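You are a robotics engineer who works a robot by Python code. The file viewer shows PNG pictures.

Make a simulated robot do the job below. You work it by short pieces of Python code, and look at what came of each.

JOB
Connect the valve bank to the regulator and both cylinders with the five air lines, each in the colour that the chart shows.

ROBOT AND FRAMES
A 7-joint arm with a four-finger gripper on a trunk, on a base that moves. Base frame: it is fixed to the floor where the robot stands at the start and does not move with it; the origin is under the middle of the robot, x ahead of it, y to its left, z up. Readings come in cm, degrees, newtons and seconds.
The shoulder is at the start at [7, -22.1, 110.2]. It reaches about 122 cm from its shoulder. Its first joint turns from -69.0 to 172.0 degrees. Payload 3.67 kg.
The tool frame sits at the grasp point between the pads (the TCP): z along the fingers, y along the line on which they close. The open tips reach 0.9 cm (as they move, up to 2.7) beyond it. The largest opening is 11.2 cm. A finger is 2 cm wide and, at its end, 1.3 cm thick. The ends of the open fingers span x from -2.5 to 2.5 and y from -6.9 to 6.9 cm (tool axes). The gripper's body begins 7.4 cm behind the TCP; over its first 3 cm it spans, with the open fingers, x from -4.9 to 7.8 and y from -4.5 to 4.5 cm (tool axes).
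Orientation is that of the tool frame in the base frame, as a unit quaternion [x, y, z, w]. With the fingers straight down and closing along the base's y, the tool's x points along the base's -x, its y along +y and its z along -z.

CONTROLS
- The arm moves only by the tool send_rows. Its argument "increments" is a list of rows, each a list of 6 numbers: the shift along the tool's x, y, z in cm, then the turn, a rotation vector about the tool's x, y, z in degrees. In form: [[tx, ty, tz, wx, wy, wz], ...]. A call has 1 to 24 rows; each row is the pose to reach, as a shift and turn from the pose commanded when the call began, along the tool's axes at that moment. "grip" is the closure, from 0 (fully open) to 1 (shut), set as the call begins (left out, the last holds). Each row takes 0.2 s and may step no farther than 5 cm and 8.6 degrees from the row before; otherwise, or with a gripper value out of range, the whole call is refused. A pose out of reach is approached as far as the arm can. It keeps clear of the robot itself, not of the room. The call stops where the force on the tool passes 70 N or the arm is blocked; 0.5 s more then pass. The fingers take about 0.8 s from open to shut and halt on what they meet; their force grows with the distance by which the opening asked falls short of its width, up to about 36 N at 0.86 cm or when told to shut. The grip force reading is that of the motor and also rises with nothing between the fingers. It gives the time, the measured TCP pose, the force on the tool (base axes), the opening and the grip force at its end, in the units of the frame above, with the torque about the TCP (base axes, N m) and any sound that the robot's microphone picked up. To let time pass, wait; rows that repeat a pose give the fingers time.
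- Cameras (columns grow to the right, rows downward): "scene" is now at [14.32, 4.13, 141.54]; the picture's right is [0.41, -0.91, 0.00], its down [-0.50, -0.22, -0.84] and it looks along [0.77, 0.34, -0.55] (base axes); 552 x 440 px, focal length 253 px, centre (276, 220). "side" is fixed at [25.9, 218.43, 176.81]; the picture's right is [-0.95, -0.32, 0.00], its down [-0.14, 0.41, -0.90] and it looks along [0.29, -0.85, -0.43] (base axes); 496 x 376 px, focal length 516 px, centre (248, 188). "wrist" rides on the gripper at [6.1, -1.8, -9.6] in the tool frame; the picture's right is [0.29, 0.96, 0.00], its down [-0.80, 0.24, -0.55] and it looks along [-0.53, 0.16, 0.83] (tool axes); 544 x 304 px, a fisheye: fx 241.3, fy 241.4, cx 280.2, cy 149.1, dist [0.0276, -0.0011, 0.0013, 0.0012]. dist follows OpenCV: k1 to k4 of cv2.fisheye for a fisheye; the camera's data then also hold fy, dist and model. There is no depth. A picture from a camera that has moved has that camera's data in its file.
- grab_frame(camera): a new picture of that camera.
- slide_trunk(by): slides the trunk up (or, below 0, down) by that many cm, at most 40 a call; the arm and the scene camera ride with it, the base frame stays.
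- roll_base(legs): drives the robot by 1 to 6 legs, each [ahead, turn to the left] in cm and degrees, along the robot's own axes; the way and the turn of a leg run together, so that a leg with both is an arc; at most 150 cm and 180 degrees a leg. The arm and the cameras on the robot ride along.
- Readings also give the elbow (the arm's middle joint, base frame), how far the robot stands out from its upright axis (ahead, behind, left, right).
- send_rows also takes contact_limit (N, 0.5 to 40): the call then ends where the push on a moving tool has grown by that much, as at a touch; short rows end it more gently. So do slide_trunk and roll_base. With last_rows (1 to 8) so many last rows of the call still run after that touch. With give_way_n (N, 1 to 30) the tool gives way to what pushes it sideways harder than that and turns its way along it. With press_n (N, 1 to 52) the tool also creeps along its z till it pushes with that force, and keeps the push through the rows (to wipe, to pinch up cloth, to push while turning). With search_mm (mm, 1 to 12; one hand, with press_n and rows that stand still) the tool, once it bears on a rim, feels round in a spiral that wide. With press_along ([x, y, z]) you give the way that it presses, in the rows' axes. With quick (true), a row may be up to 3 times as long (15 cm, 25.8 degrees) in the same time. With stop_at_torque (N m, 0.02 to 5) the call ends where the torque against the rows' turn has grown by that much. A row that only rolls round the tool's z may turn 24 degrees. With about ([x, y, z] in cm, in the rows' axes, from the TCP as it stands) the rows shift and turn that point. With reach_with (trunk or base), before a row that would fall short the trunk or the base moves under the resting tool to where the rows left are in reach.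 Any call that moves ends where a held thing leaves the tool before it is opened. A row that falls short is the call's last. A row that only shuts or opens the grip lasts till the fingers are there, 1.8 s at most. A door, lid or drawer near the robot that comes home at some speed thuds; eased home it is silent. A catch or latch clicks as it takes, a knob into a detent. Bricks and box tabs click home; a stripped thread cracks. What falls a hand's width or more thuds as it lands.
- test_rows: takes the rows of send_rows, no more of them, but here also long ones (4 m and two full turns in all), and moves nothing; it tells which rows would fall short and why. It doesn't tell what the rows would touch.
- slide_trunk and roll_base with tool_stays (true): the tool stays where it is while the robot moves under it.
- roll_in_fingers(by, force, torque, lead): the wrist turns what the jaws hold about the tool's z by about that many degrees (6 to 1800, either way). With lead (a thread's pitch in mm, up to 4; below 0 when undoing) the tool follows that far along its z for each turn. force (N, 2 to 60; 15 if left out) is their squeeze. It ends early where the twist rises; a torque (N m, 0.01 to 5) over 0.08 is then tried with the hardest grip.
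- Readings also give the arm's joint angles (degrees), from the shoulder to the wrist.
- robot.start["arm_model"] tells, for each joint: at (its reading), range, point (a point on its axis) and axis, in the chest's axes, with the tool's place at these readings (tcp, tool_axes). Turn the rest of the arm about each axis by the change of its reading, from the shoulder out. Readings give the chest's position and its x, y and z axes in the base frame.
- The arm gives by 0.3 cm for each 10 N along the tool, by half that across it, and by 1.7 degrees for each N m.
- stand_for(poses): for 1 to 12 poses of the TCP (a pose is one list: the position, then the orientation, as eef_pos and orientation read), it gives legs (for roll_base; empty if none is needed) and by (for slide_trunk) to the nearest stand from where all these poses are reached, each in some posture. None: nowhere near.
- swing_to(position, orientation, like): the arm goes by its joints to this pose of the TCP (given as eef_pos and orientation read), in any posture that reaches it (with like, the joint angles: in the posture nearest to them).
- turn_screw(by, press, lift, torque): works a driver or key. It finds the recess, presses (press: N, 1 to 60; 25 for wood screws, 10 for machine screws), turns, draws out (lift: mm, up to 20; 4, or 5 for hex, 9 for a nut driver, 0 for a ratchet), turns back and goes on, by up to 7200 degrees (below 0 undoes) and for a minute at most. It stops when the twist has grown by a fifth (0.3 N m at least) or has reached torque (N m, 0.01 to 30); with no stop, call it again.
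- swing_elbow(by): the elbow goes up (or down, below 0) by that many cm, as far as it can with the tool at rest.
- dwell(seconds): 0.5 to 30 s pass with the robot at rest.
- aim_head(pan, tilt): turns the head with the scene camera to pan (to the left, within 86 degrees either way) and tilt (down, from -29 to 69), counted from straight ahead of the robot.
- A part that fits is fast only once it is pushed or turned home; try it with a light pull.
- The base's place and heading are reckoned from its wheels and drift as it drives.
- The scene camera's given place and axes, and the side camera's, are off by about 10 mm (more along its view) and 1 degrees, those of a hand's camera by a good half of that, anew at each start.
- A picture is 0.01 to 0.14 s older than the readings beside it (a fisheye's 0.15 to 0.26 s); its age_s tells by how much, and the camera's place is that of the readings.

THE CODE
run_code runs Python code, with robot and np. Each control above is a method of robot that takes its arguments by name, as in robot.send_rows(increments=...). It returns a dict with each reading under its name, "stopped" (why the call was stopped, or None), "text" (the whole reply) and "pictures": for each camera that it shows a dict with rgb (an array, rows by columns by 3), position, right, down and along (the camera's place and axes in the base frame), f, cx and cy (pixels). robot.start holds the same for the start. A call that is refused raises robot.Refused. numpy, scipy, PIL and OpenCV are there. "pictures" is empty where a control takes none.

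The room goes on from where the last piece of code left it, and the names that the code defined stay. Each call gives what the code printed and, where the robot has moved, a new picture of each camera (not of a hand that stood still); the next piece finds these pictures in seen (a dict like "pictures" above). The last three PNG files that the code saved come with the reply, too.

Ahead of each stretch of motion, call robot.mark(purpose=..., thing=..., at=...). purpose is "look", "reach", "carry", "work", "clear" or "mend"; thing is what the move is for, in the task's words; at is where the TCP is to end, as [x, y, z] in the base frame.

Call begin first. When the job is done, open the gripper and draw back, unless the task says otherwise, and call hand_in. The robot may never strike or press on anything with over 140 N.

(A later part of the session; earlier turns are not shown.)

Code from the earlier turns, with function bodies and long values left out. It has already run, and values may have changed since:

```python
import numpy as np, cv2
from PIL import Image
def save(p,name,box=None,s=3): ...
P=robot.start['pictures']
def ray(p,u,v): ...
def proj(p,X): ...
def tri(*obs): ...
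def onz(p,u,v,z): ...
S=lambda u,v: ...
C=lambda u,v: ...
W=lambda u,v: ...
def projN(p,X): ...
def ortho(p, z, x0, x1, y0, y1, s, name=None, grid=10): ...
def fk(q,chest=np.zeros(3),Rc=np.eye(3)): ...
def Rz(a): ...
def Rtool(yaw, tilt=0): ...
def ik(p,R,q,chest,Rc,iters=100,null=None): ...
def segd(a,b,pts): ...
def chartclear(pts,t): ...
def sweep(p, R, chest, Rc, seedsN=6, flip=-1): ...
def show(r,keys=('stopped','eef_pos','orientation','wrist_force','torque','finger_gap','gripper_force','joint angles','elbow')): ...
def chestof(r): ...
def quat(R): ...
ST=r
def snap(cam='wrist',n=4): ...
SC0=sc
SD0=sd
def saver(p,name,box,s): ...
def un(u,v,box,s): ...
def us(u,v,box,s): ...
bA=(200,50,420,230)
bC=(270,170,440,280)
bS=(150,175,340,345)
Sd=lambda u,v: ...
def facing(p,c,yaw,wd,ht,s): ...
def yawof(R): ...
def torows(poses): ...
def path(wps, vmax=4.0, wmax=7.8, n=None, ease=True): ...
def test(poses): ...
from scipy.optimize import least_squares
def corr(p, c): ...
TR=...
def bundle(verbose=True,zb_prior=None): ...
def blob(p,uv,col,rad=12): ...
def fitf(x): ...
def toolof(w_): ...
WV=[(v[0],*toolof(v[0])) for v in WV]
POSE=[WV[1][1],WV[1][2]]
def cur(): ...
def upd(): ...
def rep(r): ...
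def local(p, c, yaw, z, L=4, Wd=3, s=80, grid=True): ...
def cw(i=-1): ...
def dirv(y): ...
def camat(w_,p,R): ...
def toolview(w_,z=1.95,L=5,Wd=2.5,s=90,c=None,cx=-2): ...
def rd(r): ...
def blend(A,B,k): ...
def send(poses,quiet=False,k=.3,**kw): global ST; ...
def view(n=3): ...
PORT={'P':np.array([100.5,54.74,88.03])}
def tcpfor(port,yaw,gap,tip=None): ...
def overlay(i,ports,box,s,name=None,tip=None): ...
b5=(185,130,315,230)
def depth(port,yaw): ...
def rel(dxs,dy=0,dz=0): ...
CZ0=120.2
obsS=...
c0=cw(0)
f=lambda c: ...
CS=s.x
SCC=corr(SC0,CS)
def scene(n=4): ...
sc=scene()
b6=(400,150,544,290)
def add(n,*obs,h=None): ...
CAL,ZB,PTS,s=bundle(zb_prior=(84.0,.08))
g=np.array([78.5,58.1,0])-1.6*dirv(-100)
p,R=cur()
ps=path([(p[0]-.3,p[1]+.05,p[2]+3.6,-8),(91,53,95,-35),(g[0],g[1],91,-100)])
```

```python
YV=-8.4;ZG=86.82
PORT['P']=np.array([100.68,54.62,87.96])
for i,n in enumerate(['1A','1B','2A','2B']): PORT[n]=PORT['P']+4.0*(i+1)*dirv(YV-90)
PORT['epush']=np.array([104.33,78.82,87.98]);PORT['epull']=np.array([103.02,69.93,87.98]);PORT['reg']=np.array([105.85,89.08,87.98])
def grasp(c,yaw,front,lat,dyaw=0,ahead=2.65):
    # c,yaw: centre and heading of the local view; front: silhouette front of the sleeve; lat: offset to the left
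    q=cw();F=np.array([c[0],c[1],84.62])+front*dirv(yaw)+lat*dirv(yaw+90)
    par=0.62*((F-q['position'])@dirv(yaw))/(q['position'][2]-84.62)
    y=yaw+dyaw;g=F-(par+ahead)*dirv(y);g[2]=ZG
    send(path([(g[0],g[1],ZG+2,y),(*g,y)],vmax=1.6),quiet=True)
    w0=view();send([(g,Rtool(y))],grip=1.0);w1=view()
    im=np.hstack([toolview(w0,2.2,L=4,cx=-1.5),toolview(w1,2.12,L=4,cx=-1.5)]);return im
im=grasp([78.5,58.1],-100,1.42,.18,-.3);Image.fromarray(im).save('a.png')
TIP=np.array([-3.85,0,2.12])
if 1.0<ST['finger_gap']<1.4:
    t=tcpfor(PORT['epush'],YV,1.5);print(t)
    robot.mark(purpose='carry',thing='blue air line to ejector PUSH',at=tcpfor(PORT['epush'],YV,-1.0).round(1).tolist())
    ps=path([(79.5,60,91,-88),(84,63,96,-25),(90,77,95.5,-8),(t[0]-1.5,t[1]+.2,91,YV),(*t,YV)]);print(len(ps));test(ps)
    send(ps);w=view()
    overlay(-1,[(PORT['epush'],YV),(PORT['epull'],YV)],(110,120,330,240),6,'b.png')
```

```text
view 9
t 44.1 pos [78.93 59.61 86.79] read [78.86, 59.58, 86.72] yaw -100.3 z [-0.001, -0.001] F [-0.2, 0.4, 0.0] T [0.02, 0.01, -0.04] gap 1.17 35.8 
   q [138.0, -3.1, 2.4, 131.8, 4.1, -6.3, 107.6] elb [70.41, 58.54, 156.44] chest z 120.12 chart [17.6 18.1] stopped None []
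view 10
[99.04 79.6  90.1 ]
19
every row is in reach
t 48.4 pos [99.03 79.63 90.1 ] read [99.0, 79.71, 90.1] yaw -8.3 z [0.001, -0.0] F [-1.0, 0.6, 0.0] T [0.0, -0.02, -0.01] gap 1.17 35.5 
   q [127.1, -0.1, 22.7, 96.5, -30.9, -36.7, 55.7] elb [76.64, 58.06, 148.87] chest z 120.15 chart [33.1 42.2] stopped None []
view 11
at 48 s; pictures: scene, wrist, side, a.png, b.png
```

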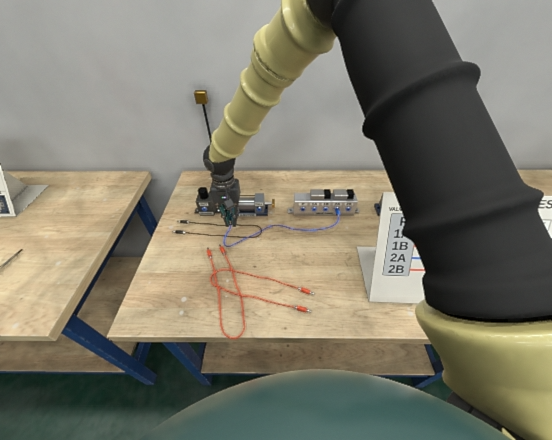

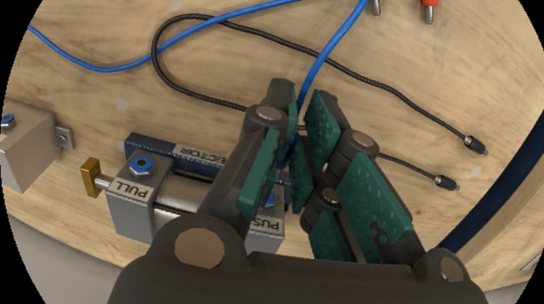

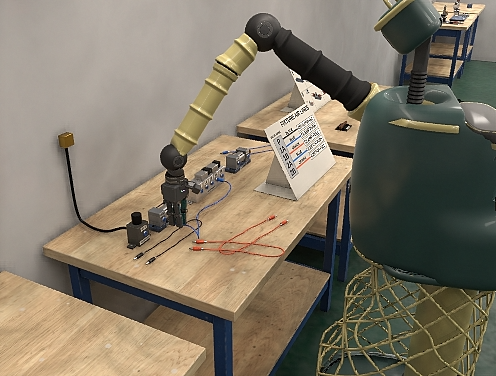

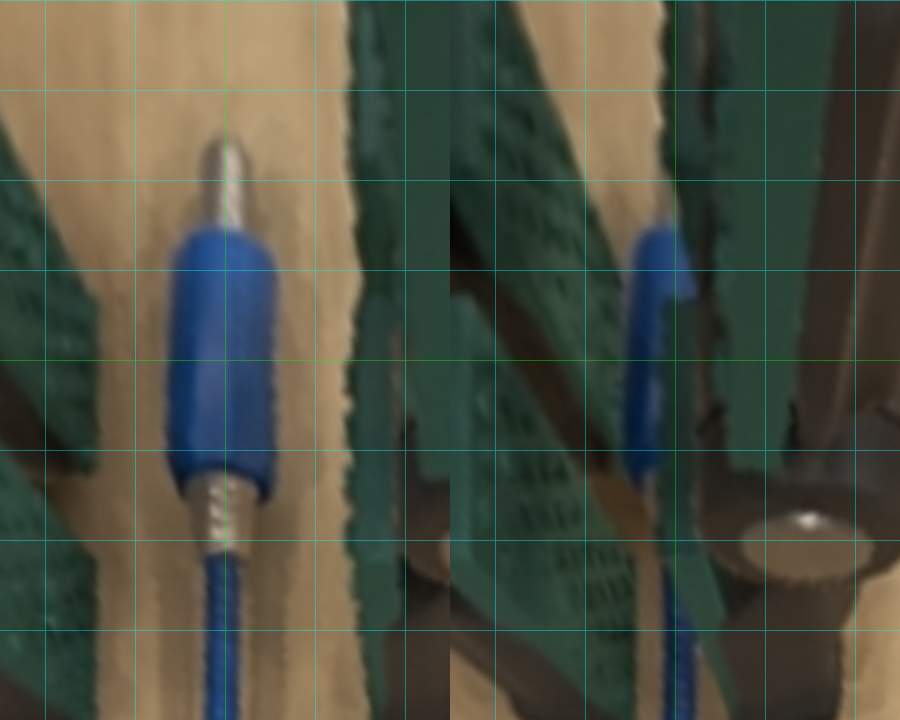

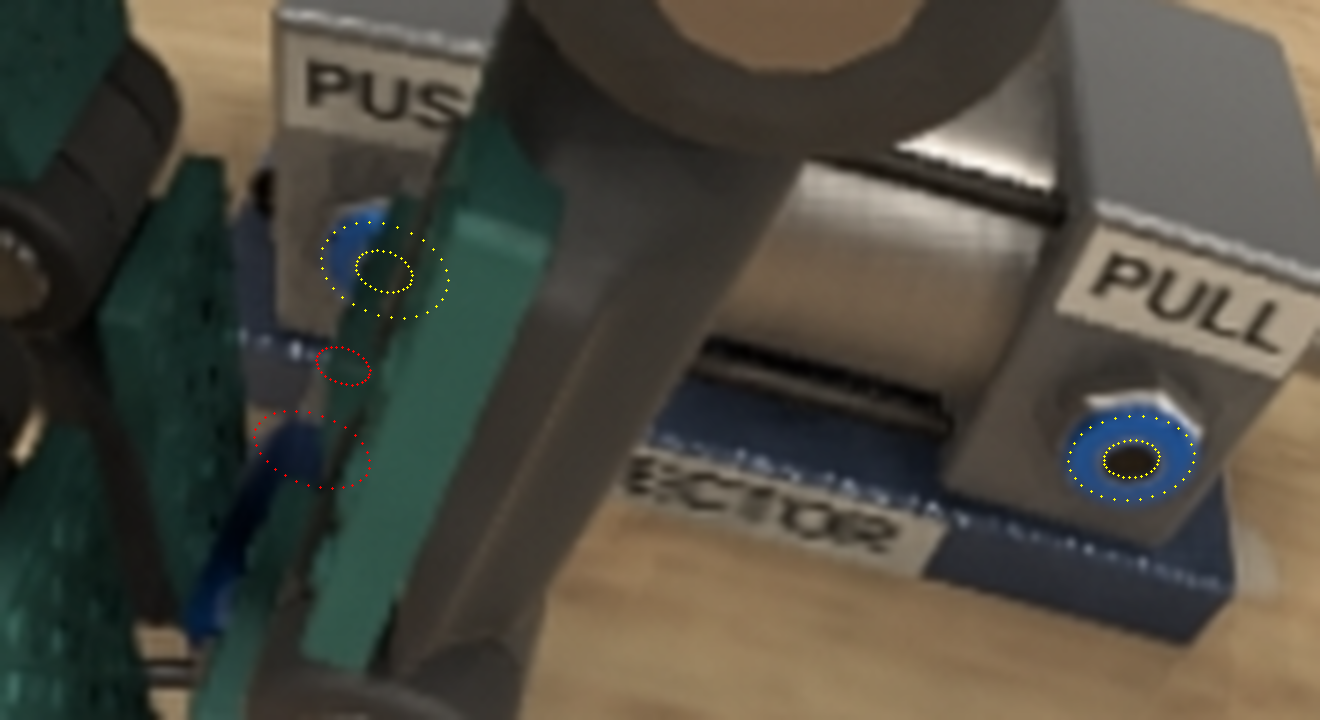

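```python
def insert(port,label,tipx=-3.75,tipz=2.12,deep=1.85,start=None):
    global TIP
    TIP=np.array([tipx,0,tipz])
    robot.mark(purpose='work',thing='push the '+label,at=tcpfor(port,YV,-1.03).round(1).tolist())
    g0=-((cur()[0]+cur()[1]@TIP-port)@dirv(YV))
    gaps=[g for g in(1.6,1.1,.65,.3) if g<g0-.2]+list(np.linspace(.05,-deep,11))
    ps=[(tcpfor(port,YV,g),Rtool(YV)) for g in gaps]
    r=send(ps,contact_limit=26,k=0);d=depth(port,YV);print('depth',d)
    if r['stopped'] is None: POSE[:]=ps[-1]
    if 'snap' not in r['text'] or r['stopped'] is not None: print('CHECK');return False
    ps=[(tcpfor(port,YV,-g),Rtool(YV)) for g in(1.4,1.0,d[0]-.25)]
    r=send(ps,k=0);POSE[:]=ps[-1];print('pull: depth',depth(port,YV),'force along',round(np.array(r['wrist_force'])@dirv(YV),1))
    return True
ok=insert(PORT['epush']+.02*dirv(YV-90),'blue plug into ejector PUSH')
w=view();sc=scene()
a=ortho(cw(),84.62,85,112,60,108,28,'a.png',5)
```

```text
t 51.4 pos [101.59  79.2   90.21] read [101.59, 79.2, 90.21] yaw -8.3 z [-0.012, -0.003] F [-20.8, -2.1, 4.6] T [-0.05, 0.36, -0.15] gap 1.17 36.3 
   q [125.0, 0.8, 22.8, 92.0, -30.0, -40.1, 53.1] elb [77.41, 57.11, 147.22] chest z 120.25 chart [32.4 43.2] stopped None ['heard: snap']
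depth [ 0.96 -0.01  0.07]
t 52.2 pos [101.32  79.24  90.1 ] read [101.64, 79.26, 90.17] yaw -8.4 z [0.0, 0.0] F [9.2, -0.5, -0.1] T [0.03, -0.15, 0.06] gap 1.17 36.2 
   q [125.8, 0.7, 22.6, 93.3, -31.1, -38.4, 54.3] elb [77.04, 57.32, 147.89] chest z 120.08 chart [32.5 42.8] stopped None []
pull: depth [1.05 0.07 0.11] force along 9.2
view 12
at 52 s; pictures: scene, wrist, side, a.png
```

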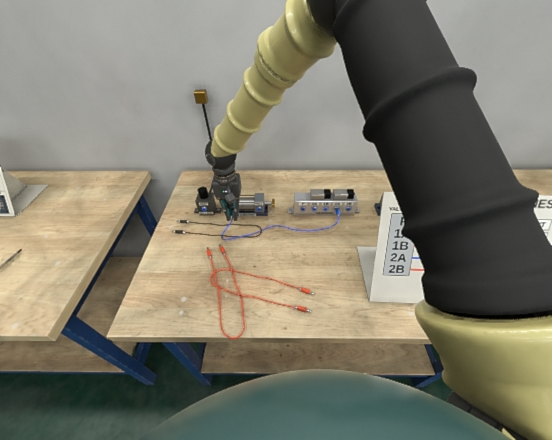

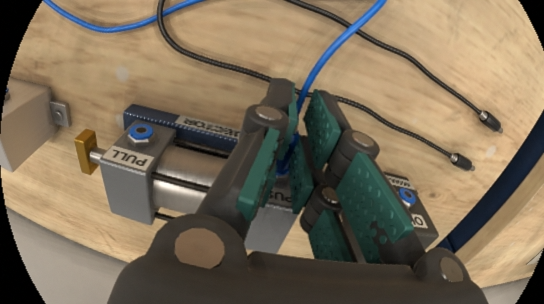

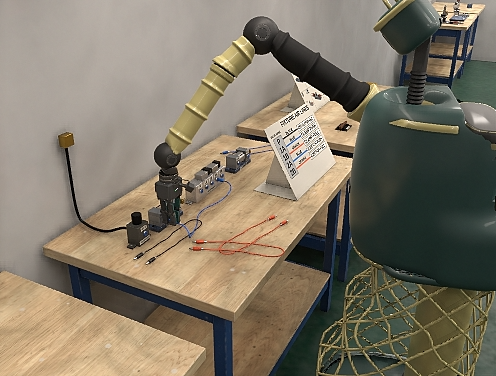

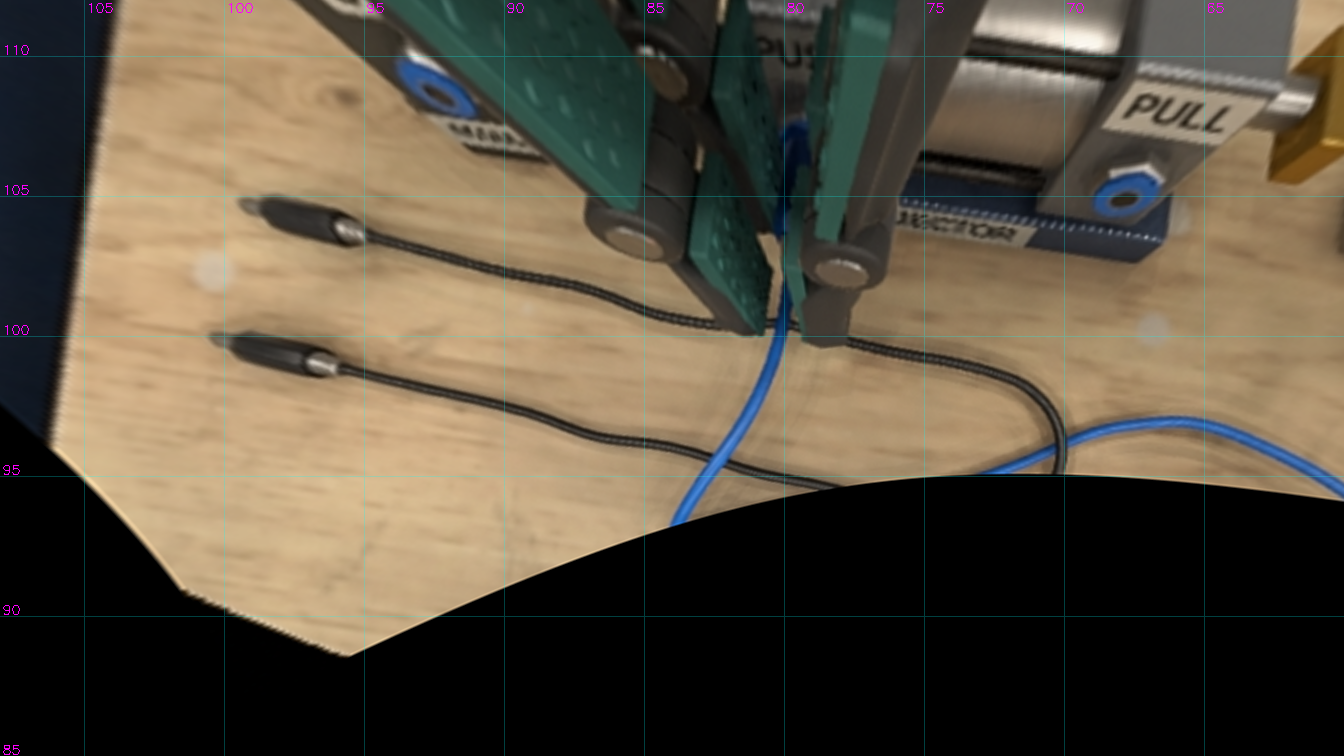

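```python
b0=(340,110,490,270)
Sd2=lambda u,v:(SD0,100+u/5-.4,90+v/5-.4)
# calibrate the side camera on known points
obsD=[(PORT['reg'],(230,716)),(PORT['epush'],(320,647)),(PORT['epull'],(395,592)),(PORT['P'],(507,503)),(PORT['2B'],(610,426)),(PTS['bluebody'],(676,588)),(PTS['orA1'],(858,637)),(PTS['orA2'],(920,662)),(PTS['foot'],(772,499)),(obsS[9][0],(484,795)),(obsS[10][0],(497,759))]
f=lambda c:np.r_[c[:3]/3,c[3:]/1.5,np.concatenate([(projN(corr(SD0,c),X)-Sd2(*uv)[1:])/.5 for X,uv in obsD])]
s=least_squares(f,np.zeros(6),loss='soft_l1');SDC=corr(SD0,s.x);print(s.x,(s.fun[6:]*.5).round(1))
D=lambda u,v:(SDC,100+u/5-.4,90+v/5-.4)
print('knob top',tri((SCC,*us(370,106,bS,7)),D(181,622),(cw(0),*un(818,218,b0,7))))
print('reg top front left',tri((SCC,*us(322,188,bS,7)),D(190,700)),'bottom',onz(*D(195,783),84),onz(SCC,*us(346,281,bS,7),84))
print('chart tl',tri((SCC,*us(905,179,bC,8)),D(824,200)))
print('chart tr',tri((P['scene'],*C(1160,298)[1:]),D(1042,62)))
print('clamp push',onz(cw(5),*TR['cpush'][0][0][1:],87.98))
print('blue2 plug',tri((SCC,*us(1146,152,bC,8)),D(628,312)),onz(SCC,*us(1146,152,bC,8),84.6),onz(SCC,*us(1100,135,bC,8),84.6))
save(sc,'a.png',(150,175,370,300),6)
save(snap('side'),'b.png',(110,150,290,280),7)
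Image.fromarray(np.hstack([local(cw(),[104.2,97.2],76,84.62,s=100,Wd=3),local(cw(),[99.4,98],77.5,84.62,s=100,Wd=3)])).save('c.png')
```

```text
[-1.71 -0.79  3.72 -0.86  0.53  0.07] [-0.3  0.3  0.2  0.  -0.1 -0.2  0.5  0.4  0.6  0.  -0.8 -0.2  0.2  0.  -0.   0.1 -0.6 -0.1 -0.2 -0.4  0.3 -0. ]
knob top (array([109.15,  88.4 ,  94.2 ]), [0.32, 0.09, 0.39])
reg top front left (array([107.09,  91.52,  90.52]), [0.07, 0.07]) bottom [107.44  91.35  84.  ] [107.19  91.83  84.  ]
chart tl (array([ 80.38,  40.89, 110.28]), [0.19, 0.19])
chart tr (array([ 72.97,   0.83, 110.87]), [0.95, 0.95])
clamp push [96.23 24.53 87.98]
blue2 plug (array([108.95,   7.6 ,  84.48]), [0.12, 0.12]) [108.99   7.62  84.6 ] [110.6    9.21  84.6 ]
at 52 s; pictures: a.png, b.png, c.png
```

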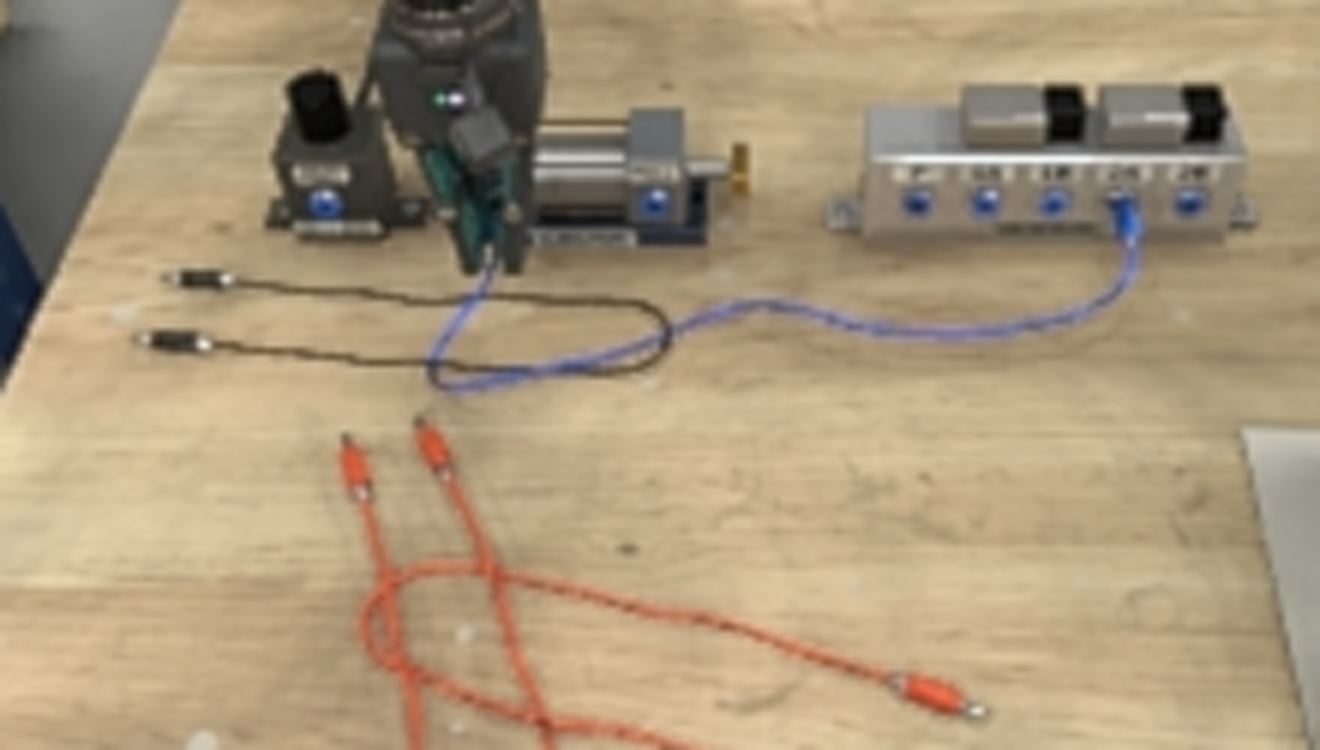

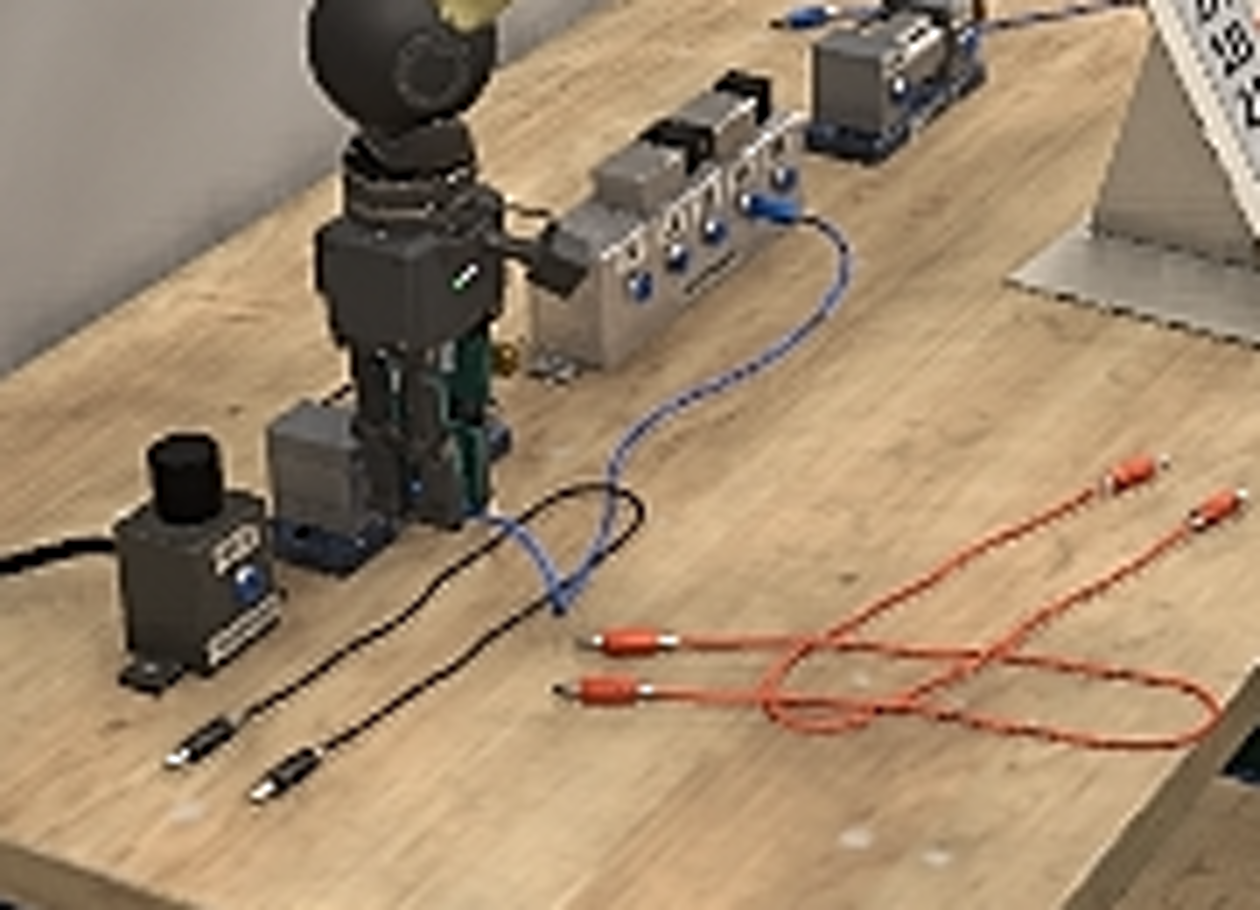

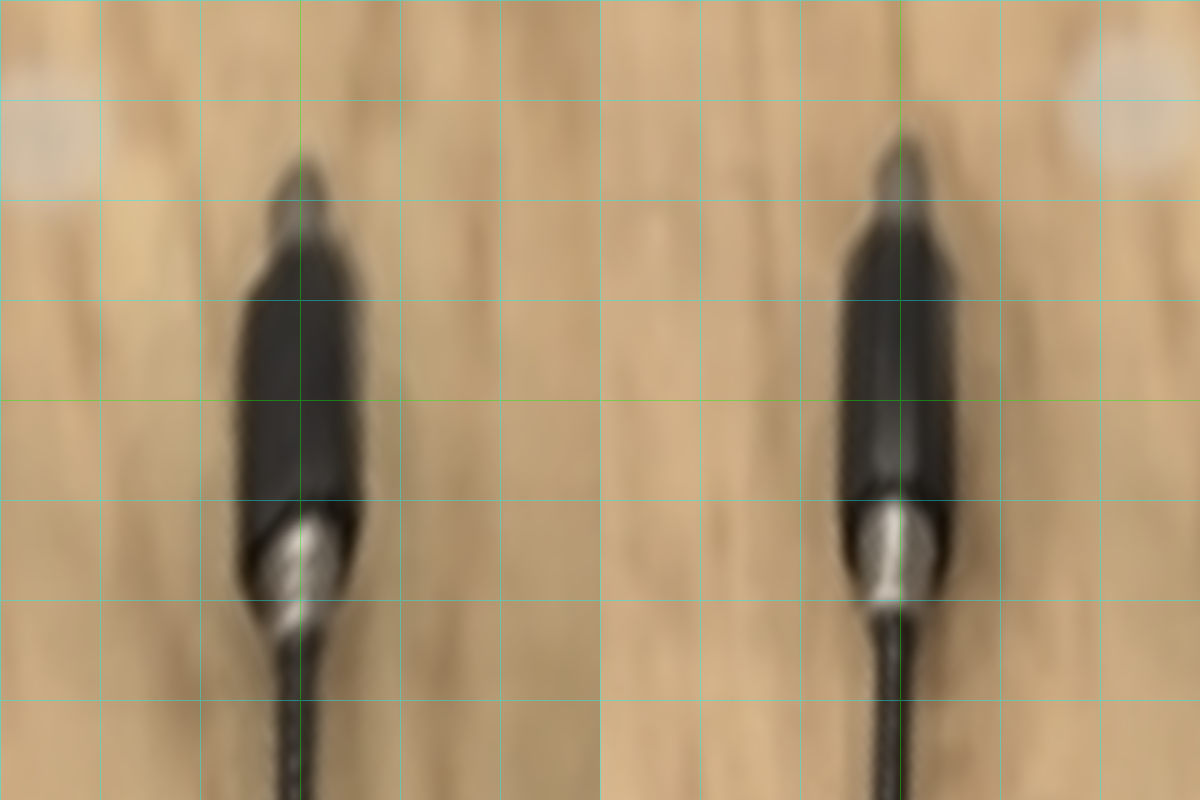

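```python
def release(thing,grip=.75):
    p,R=cur();robot.mark(purpose='clear',thing=thing,at=(p+[0,0,3.6]).round(1).tolist())
    send([(p+R@np.array([-.2,0,0]),R)],grip=grip,k=0,quiet=True)
def goto_plug(c,yaw,thing,via=(),grip=.74,z=91,up=3.6):
    g=np.array([c[0],c[1],0])-1.62*dirv(yaw)
    robot.mark(purpose='reach',thing=thing,at=[round(g[0],1),round(g[1],1),ZG])
    p,R=cur();ps=path([(p[0]-.3,p[1]+.05,p[2]+up,yawof(R))]+list(via)+[(g[0],g[1],z,yaw)]);print(len(ps))
    t=robot.test_rows(increments=torows(ps))['text']
    if 'every row is in reach' not in t: print(t);return None
    send(ps,grip=grip);view();return local(cw(),c,yaw,84.62,s=100,Wd=3)
release('blue plug in ejector PUSH')
im=goto_plug([104.2,97.2],76,'black air line plug',via=[(101,88,95.5,30),(103.3,95.3,93.5,70)],grip=.76)
Image.fromarray(im).save('a.png');saver(WV[-1][0],'b.png',(0,0,272,200),4)
```

```text
14
t 56.5 pos [103.77  95.65  90.99] read [103.67, 95.7, 90.96] yaw 75.9 z [-0.0, -0.001] F [-0.4, -0.5, 0.3] T [-0.01, 0.01, 0.0] gap 2.66 0.1 
   q [112.9, -1.6, 43.0, 75.0, -48.5, -56.4, -14.6] elb [81.31, 61.11, 138.14] chest z 120.11 chart [28.4 58.7] stopped None []
view 13
at 56 s; pictures: scene, wrist, side, a.png, b.png
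```

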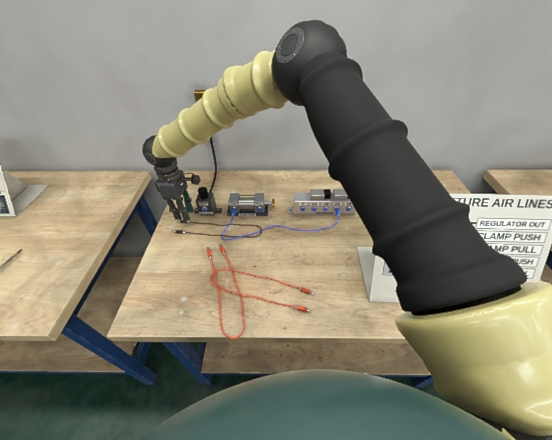

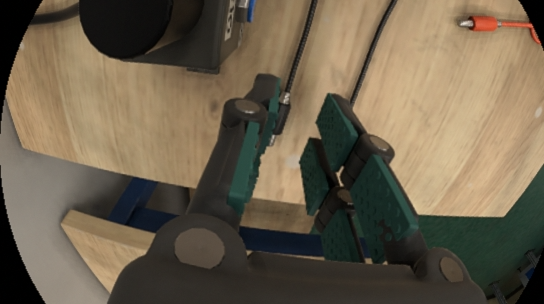

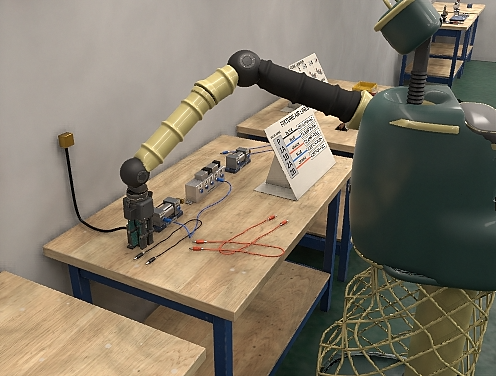

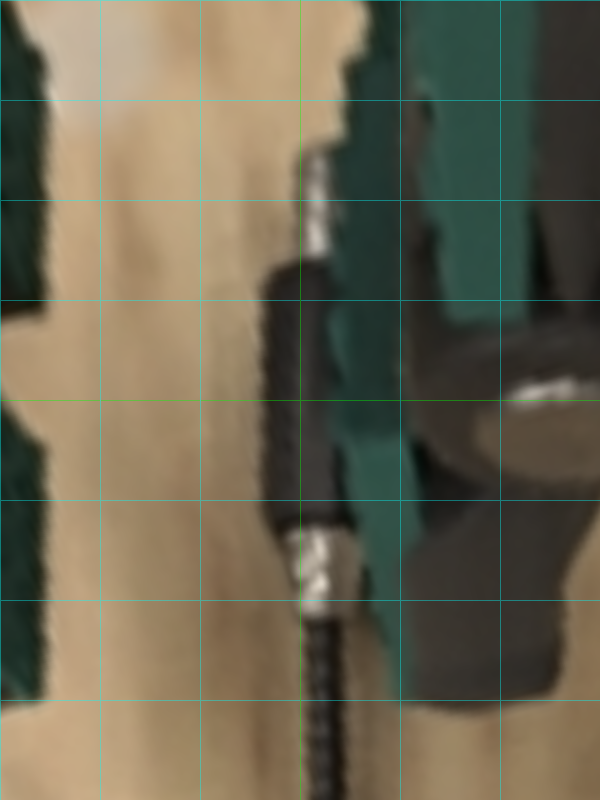

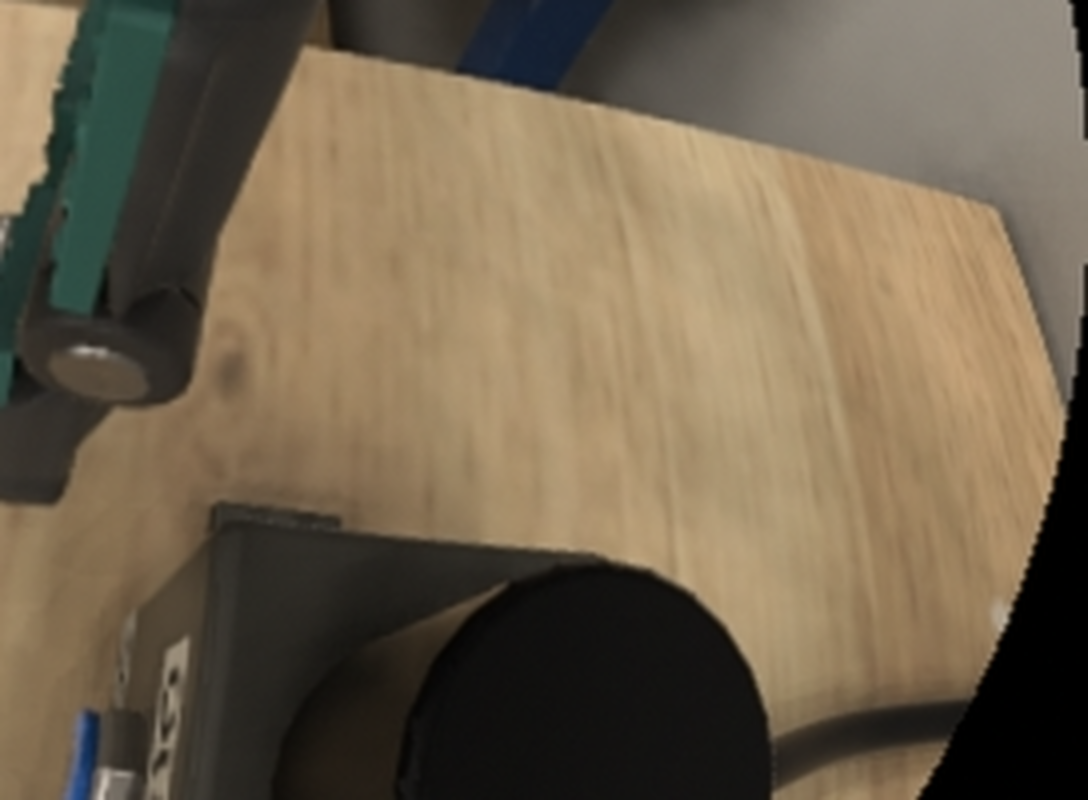

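```python
_,p,R=WV[-1]
print('knob edge in tool frame',R.T@(onz(cw(),*un(398,780,(0,0,272,200),4),94.2)-p),'reg corner',R.T@(onz(cw(),*un(215,530,(0,0,272,200),4),90.5)-p))
def grasp(c,yaw,front,lat,dyaw=0,ahead=2.7,zp=84.62,zg=None,**kw):
    q=cw();F=np.array([c[0],c[1],zp])+front*dirv(yaw)+lat*dirv(yaw+90)
    par=0.62*((F-q['position'])@dirv(yaw))/(q['position'][2]-zp)
    y=yaw+dyaw;g=F-(par+ahead)*dirv(y);g[2]=ZG if zg is None else zg
    r=send(path([(g[0],g[1],g[2]+2,y),(*g,y)],vmax=1.6),quiet=True,**kw)
    if r['stopped']: rep(r);return None
    w0=view();send([(g,Rtool(y))],grip=1.0);w1=view()
    return np.hstack([toolview(w0,2.2,L=4,cx=-1.5),toolview(w1,2.12,L=4,cx=-1.5)])
def carry(port,label,via,gap=1.5,tipx=-3.8,**kw):
    global TIP
    TIP=np.array([tipx,0,2.12]);t=tcpfor(PORT[port],YV,gap)
    robot.mark(purpose='carry',thing=label,at=tcpfor(PORT[port],YV,-1.0).round(1).tolist())
    ps=path(list(via)+[(*t,YV)],**kw);print(len(ps),t)
    tt=robot.test_rows(increments=torows(ps))['text']
    if 'every row is in reach' not in tt: print(tt);return None
    r=send(ps);view();return r
def held(): return ST['stopped'] is None and 1.0<ST['finger_gap']<1.4
def check(port,others=(),box=(170,110,400,240),s=6,name='b.png'):
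    overlay(-1,[(PORT[n],YV) for n in(port,)+tuple(others)],box,s,name)
im=grasp([104.2,97.2],76,1.4,-.22,1.0,contact_limit=5)
if im is not None:
    Image.fromarray(im).save('a.png')
    if held():
        carry('reg','black air line to regulator OUT',[(103.0,95.2,89.5,68),(100.3,92.5,91.5,30),(99.6,90.2,90.5,-3)])
        check('reg',('epush',))
```

```text
knob edge in tool frame [ 5.51 -5.32 -3.21] reg corner [ 2.88 -4.34  0.48]
view 14
t 59.4 pos [104.1   95.58  86.85] read [104.19, 95.69, 86.91] yaw 77.1 z [0.0, 0.001] F [-0.6, 0.3, 0.5] T [-0.01, 0.0, -0.01] gap 1.2 36.1 
   q [109.6, -2.1, 42.3, 73.5, -50.2, -54.4, -15.7] elb [82.36, 61.57, 134.78] chest z 120.33 chart [27.  58.9] stopped None []
view 15
13 [100.61  89.85  90.1 ]
t 62.5 pos [100.58  89.84  90.1 ] read [100.53, 89.82, 90.09] yaw -8.4 z [0.001, -0.0] F [-0.6, 0.2, 0.5] T [0.0, -0.02, 0.0] gap 1.2 35.8 
   q [123.2, -6.8, 26.8, 86.2, -28.6, -42.2, 58.7] elb [76.63, 64.51, 145.68] chest z 120.01 chart [34.7 52.1] stopped None []
view 16
at 62 s; pictures: scene, wrist, side, a.png, b.png
```

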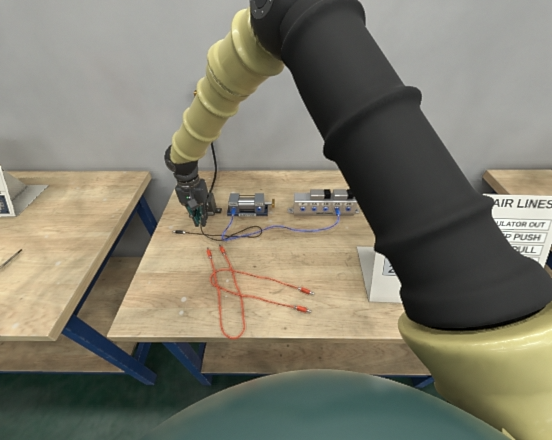

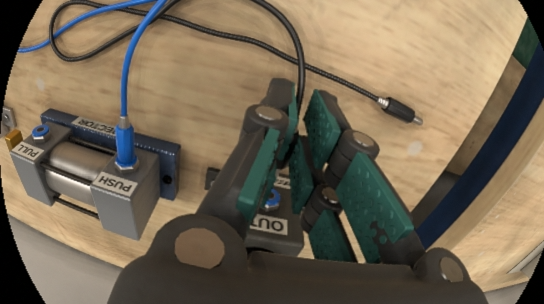

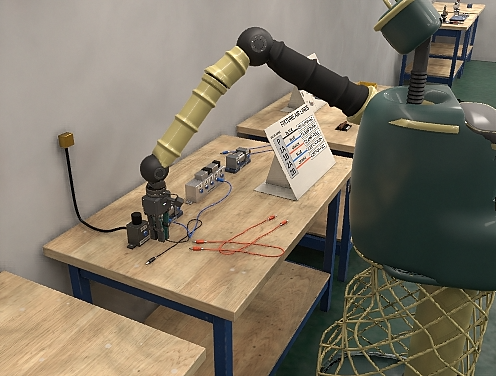

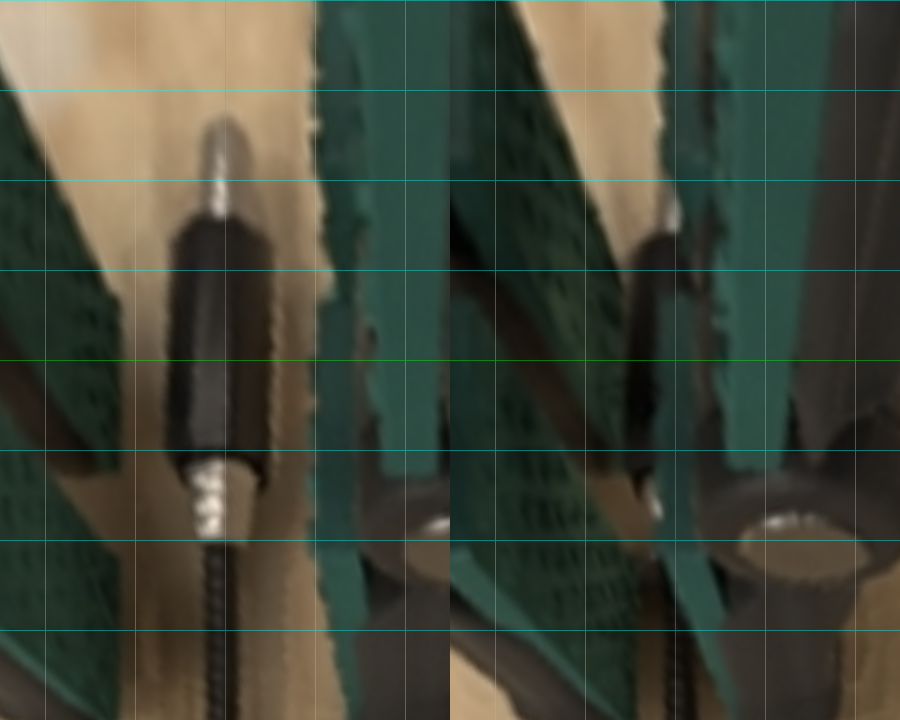

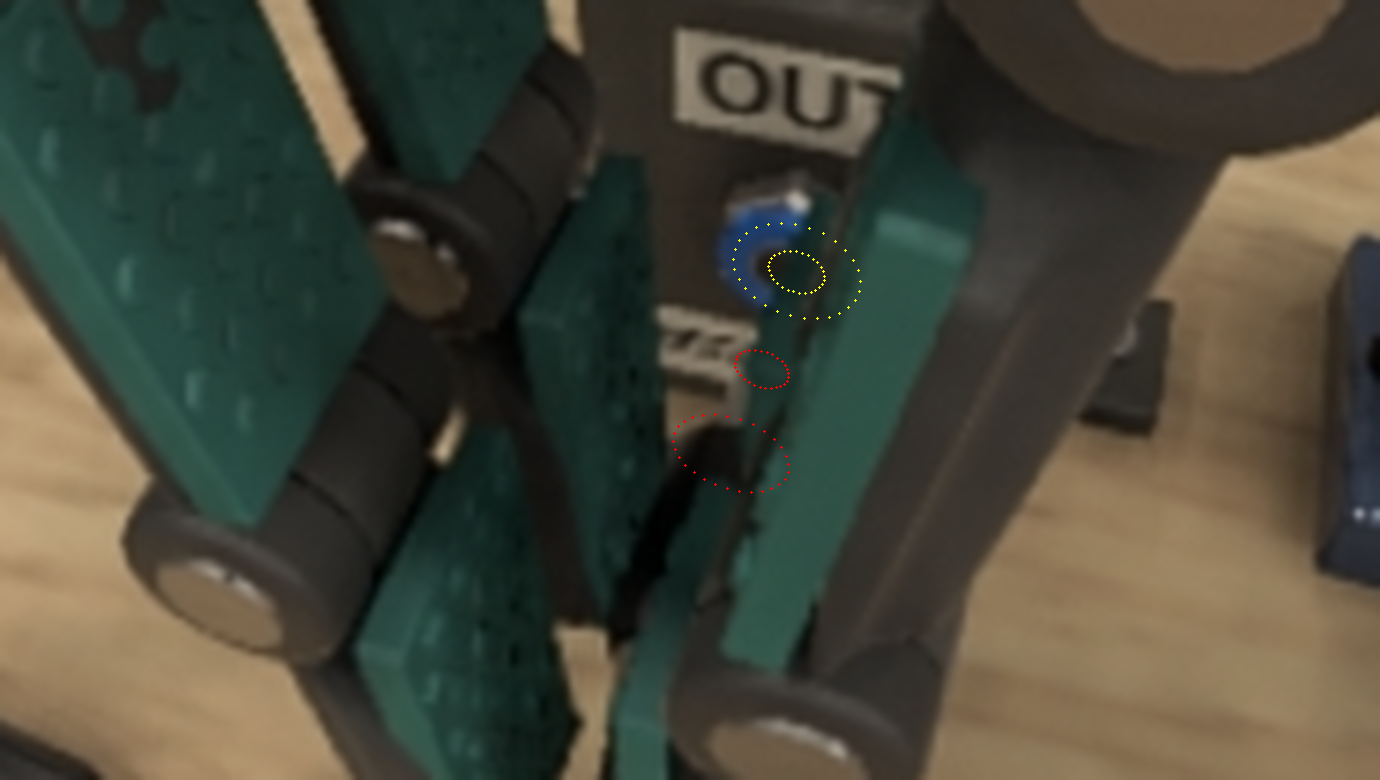

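```python
PORT['reg']=PORT['reg']+.17*dirv(YV+90)+.03*dirv(YV)
ok=insert(PORT['reg'],'black plug into regulator OUT',tipx=-3.7)
w=view();sc=scene()
save(sc,'a.png',(150,175,370,300),6)
save(snap('side'),'b.png',(110,150,290,280),7)
ortho(cw(),84.62,85,112,66,108,30,'c.png',5);
```

```text
t 65.5 pos [103.18  89.54  90.26] read [103.18, 89.54, 90.26] yaw -8.3 z [-0.008, -0.001] F [-20.2, 1.1, 2.5] T [-0.02, 0.34, -0.02] gap 1.2 35.7 
   q [120.5, -5.6, 27.4, 81.2, -29.1, -46.0, 56.8] elb [78.27, 63.46, 143.53] chest z 120.18 chart [33.2 53.1] stopped None ['heard: snap']
depth [ 0.94 -0.1   0.13]
t 66.4 pos [102.93  89.68  90.1 ] read [103.25, 89.57, 90.11] yaw -8.4 z [0.0, 0.0] F [6.3, -0.4, -0.3] T [0.03, -0.14, 0.01] gap 1.2 35.7 
   q [121.3, -6.0, 27.0, 82.3, -29.4, -44.5, 57.4] elb [77.96, 63.77, 144.31] chest z 120.17 chart [33.6 53. ] stopped None []
pull: depth [ 1.04 -0.06  0.04] force along 6.3
view 17
at 66 s; pictures: scene, wrist, side, a.png, b.png, c.png
```

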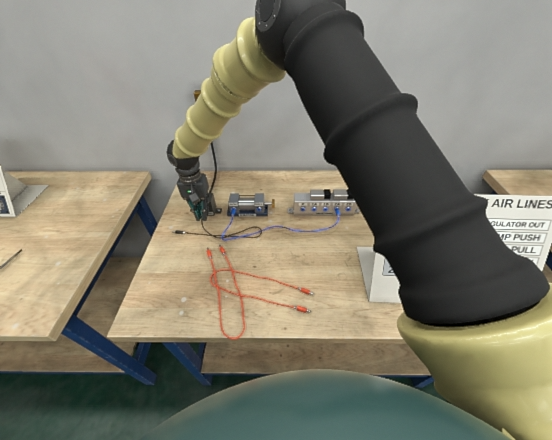

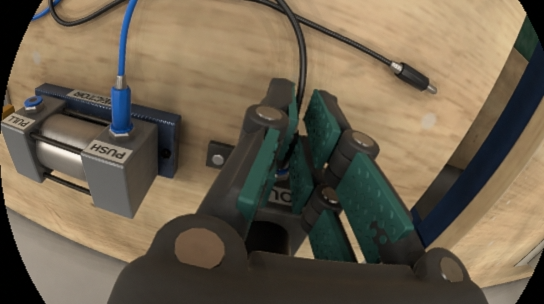

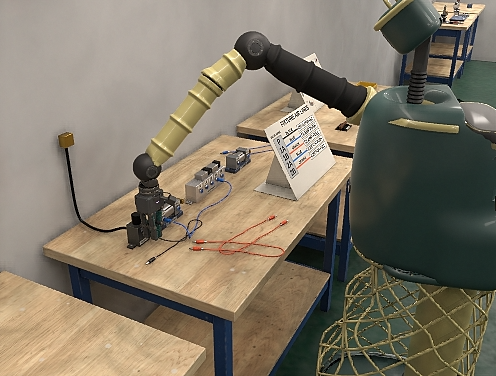

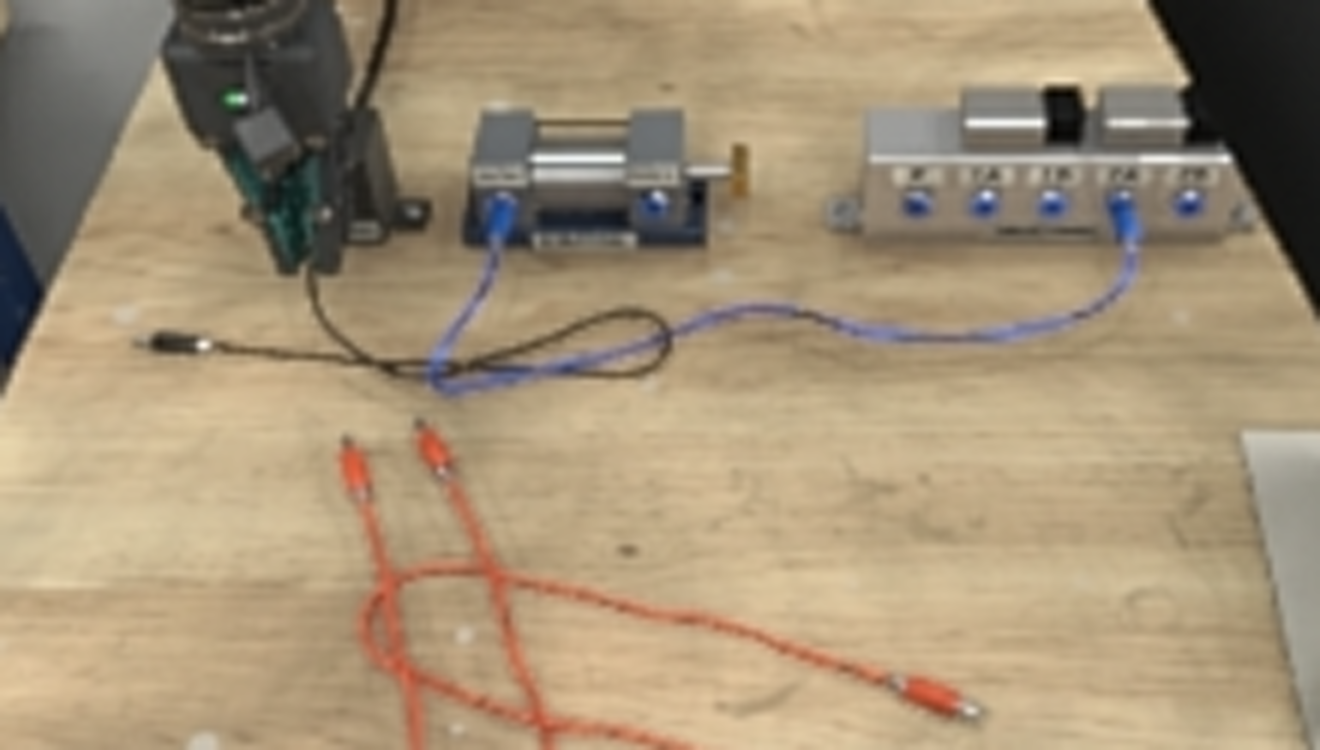

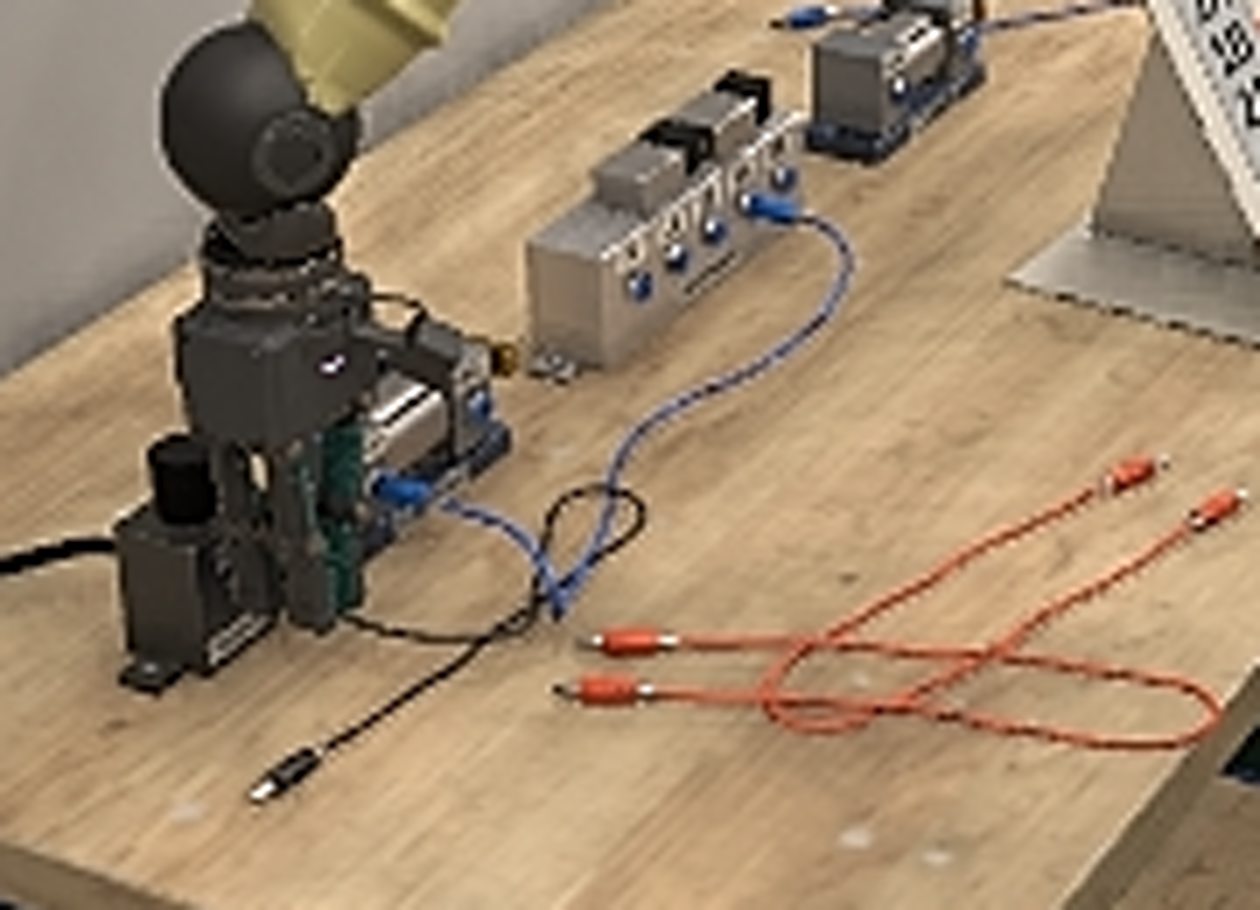

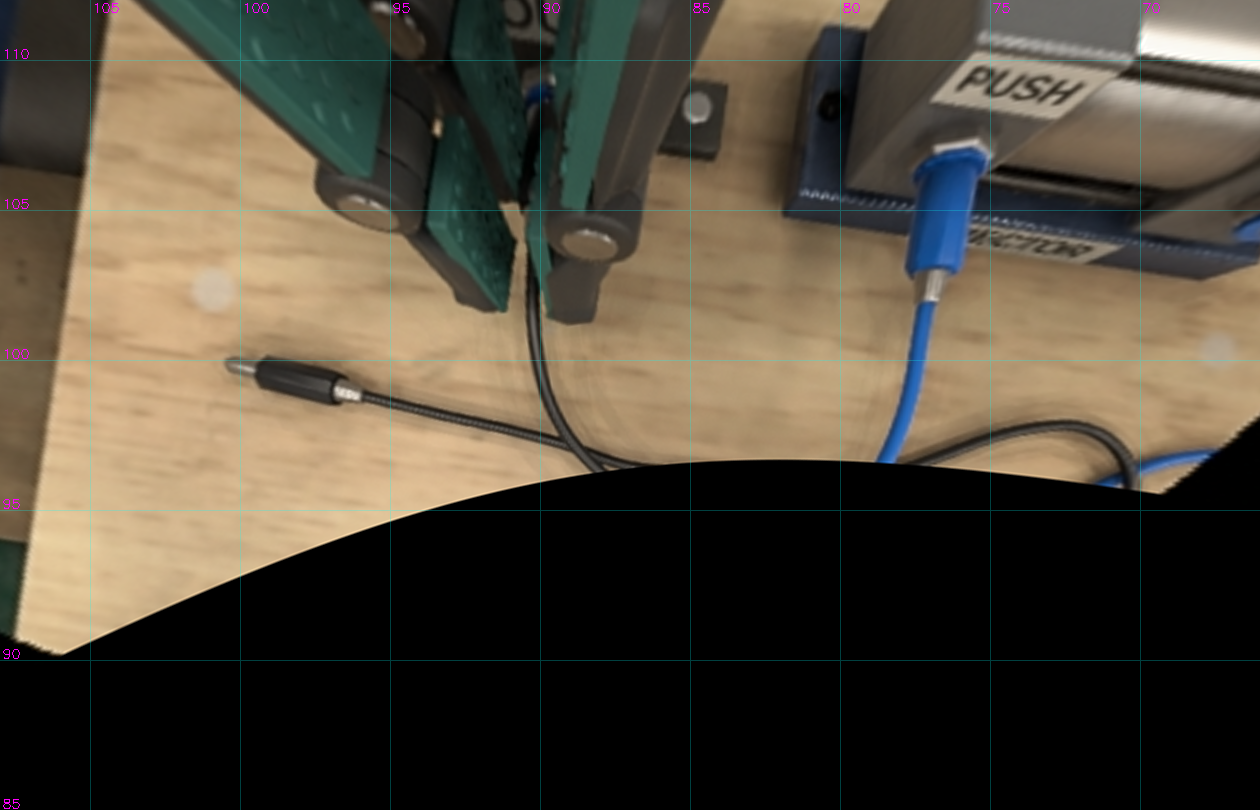

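```python
release('black plug in regulator OUT')
im=goto_plug([99.45,98.0],77.5,'other plug of the black air line',via=[(100.3,93.5,94.3,35)],grip=.72)
Image.fromarray(im).save('a.png')
```

```text
14
t 70.3 pos [99.1  96.41 90.97] read [99.11, 96.39, 90.91] yaw 77.6 z [-0.0, -0.001] F [0.6, 0.8, 0.4] T [-0.03, 0.03, 0.0] gap 3.15 0.2 
   q [115.2, -1.6, 43.6, 81.9, -50.0, -53.5, -11.2] elb [80.52, 61.06, 139.81] chest z 120.14 chart [29.6 57.6] stopped None []
view 18
at 70 s; pictures: scene, wrist, side, a.png
```

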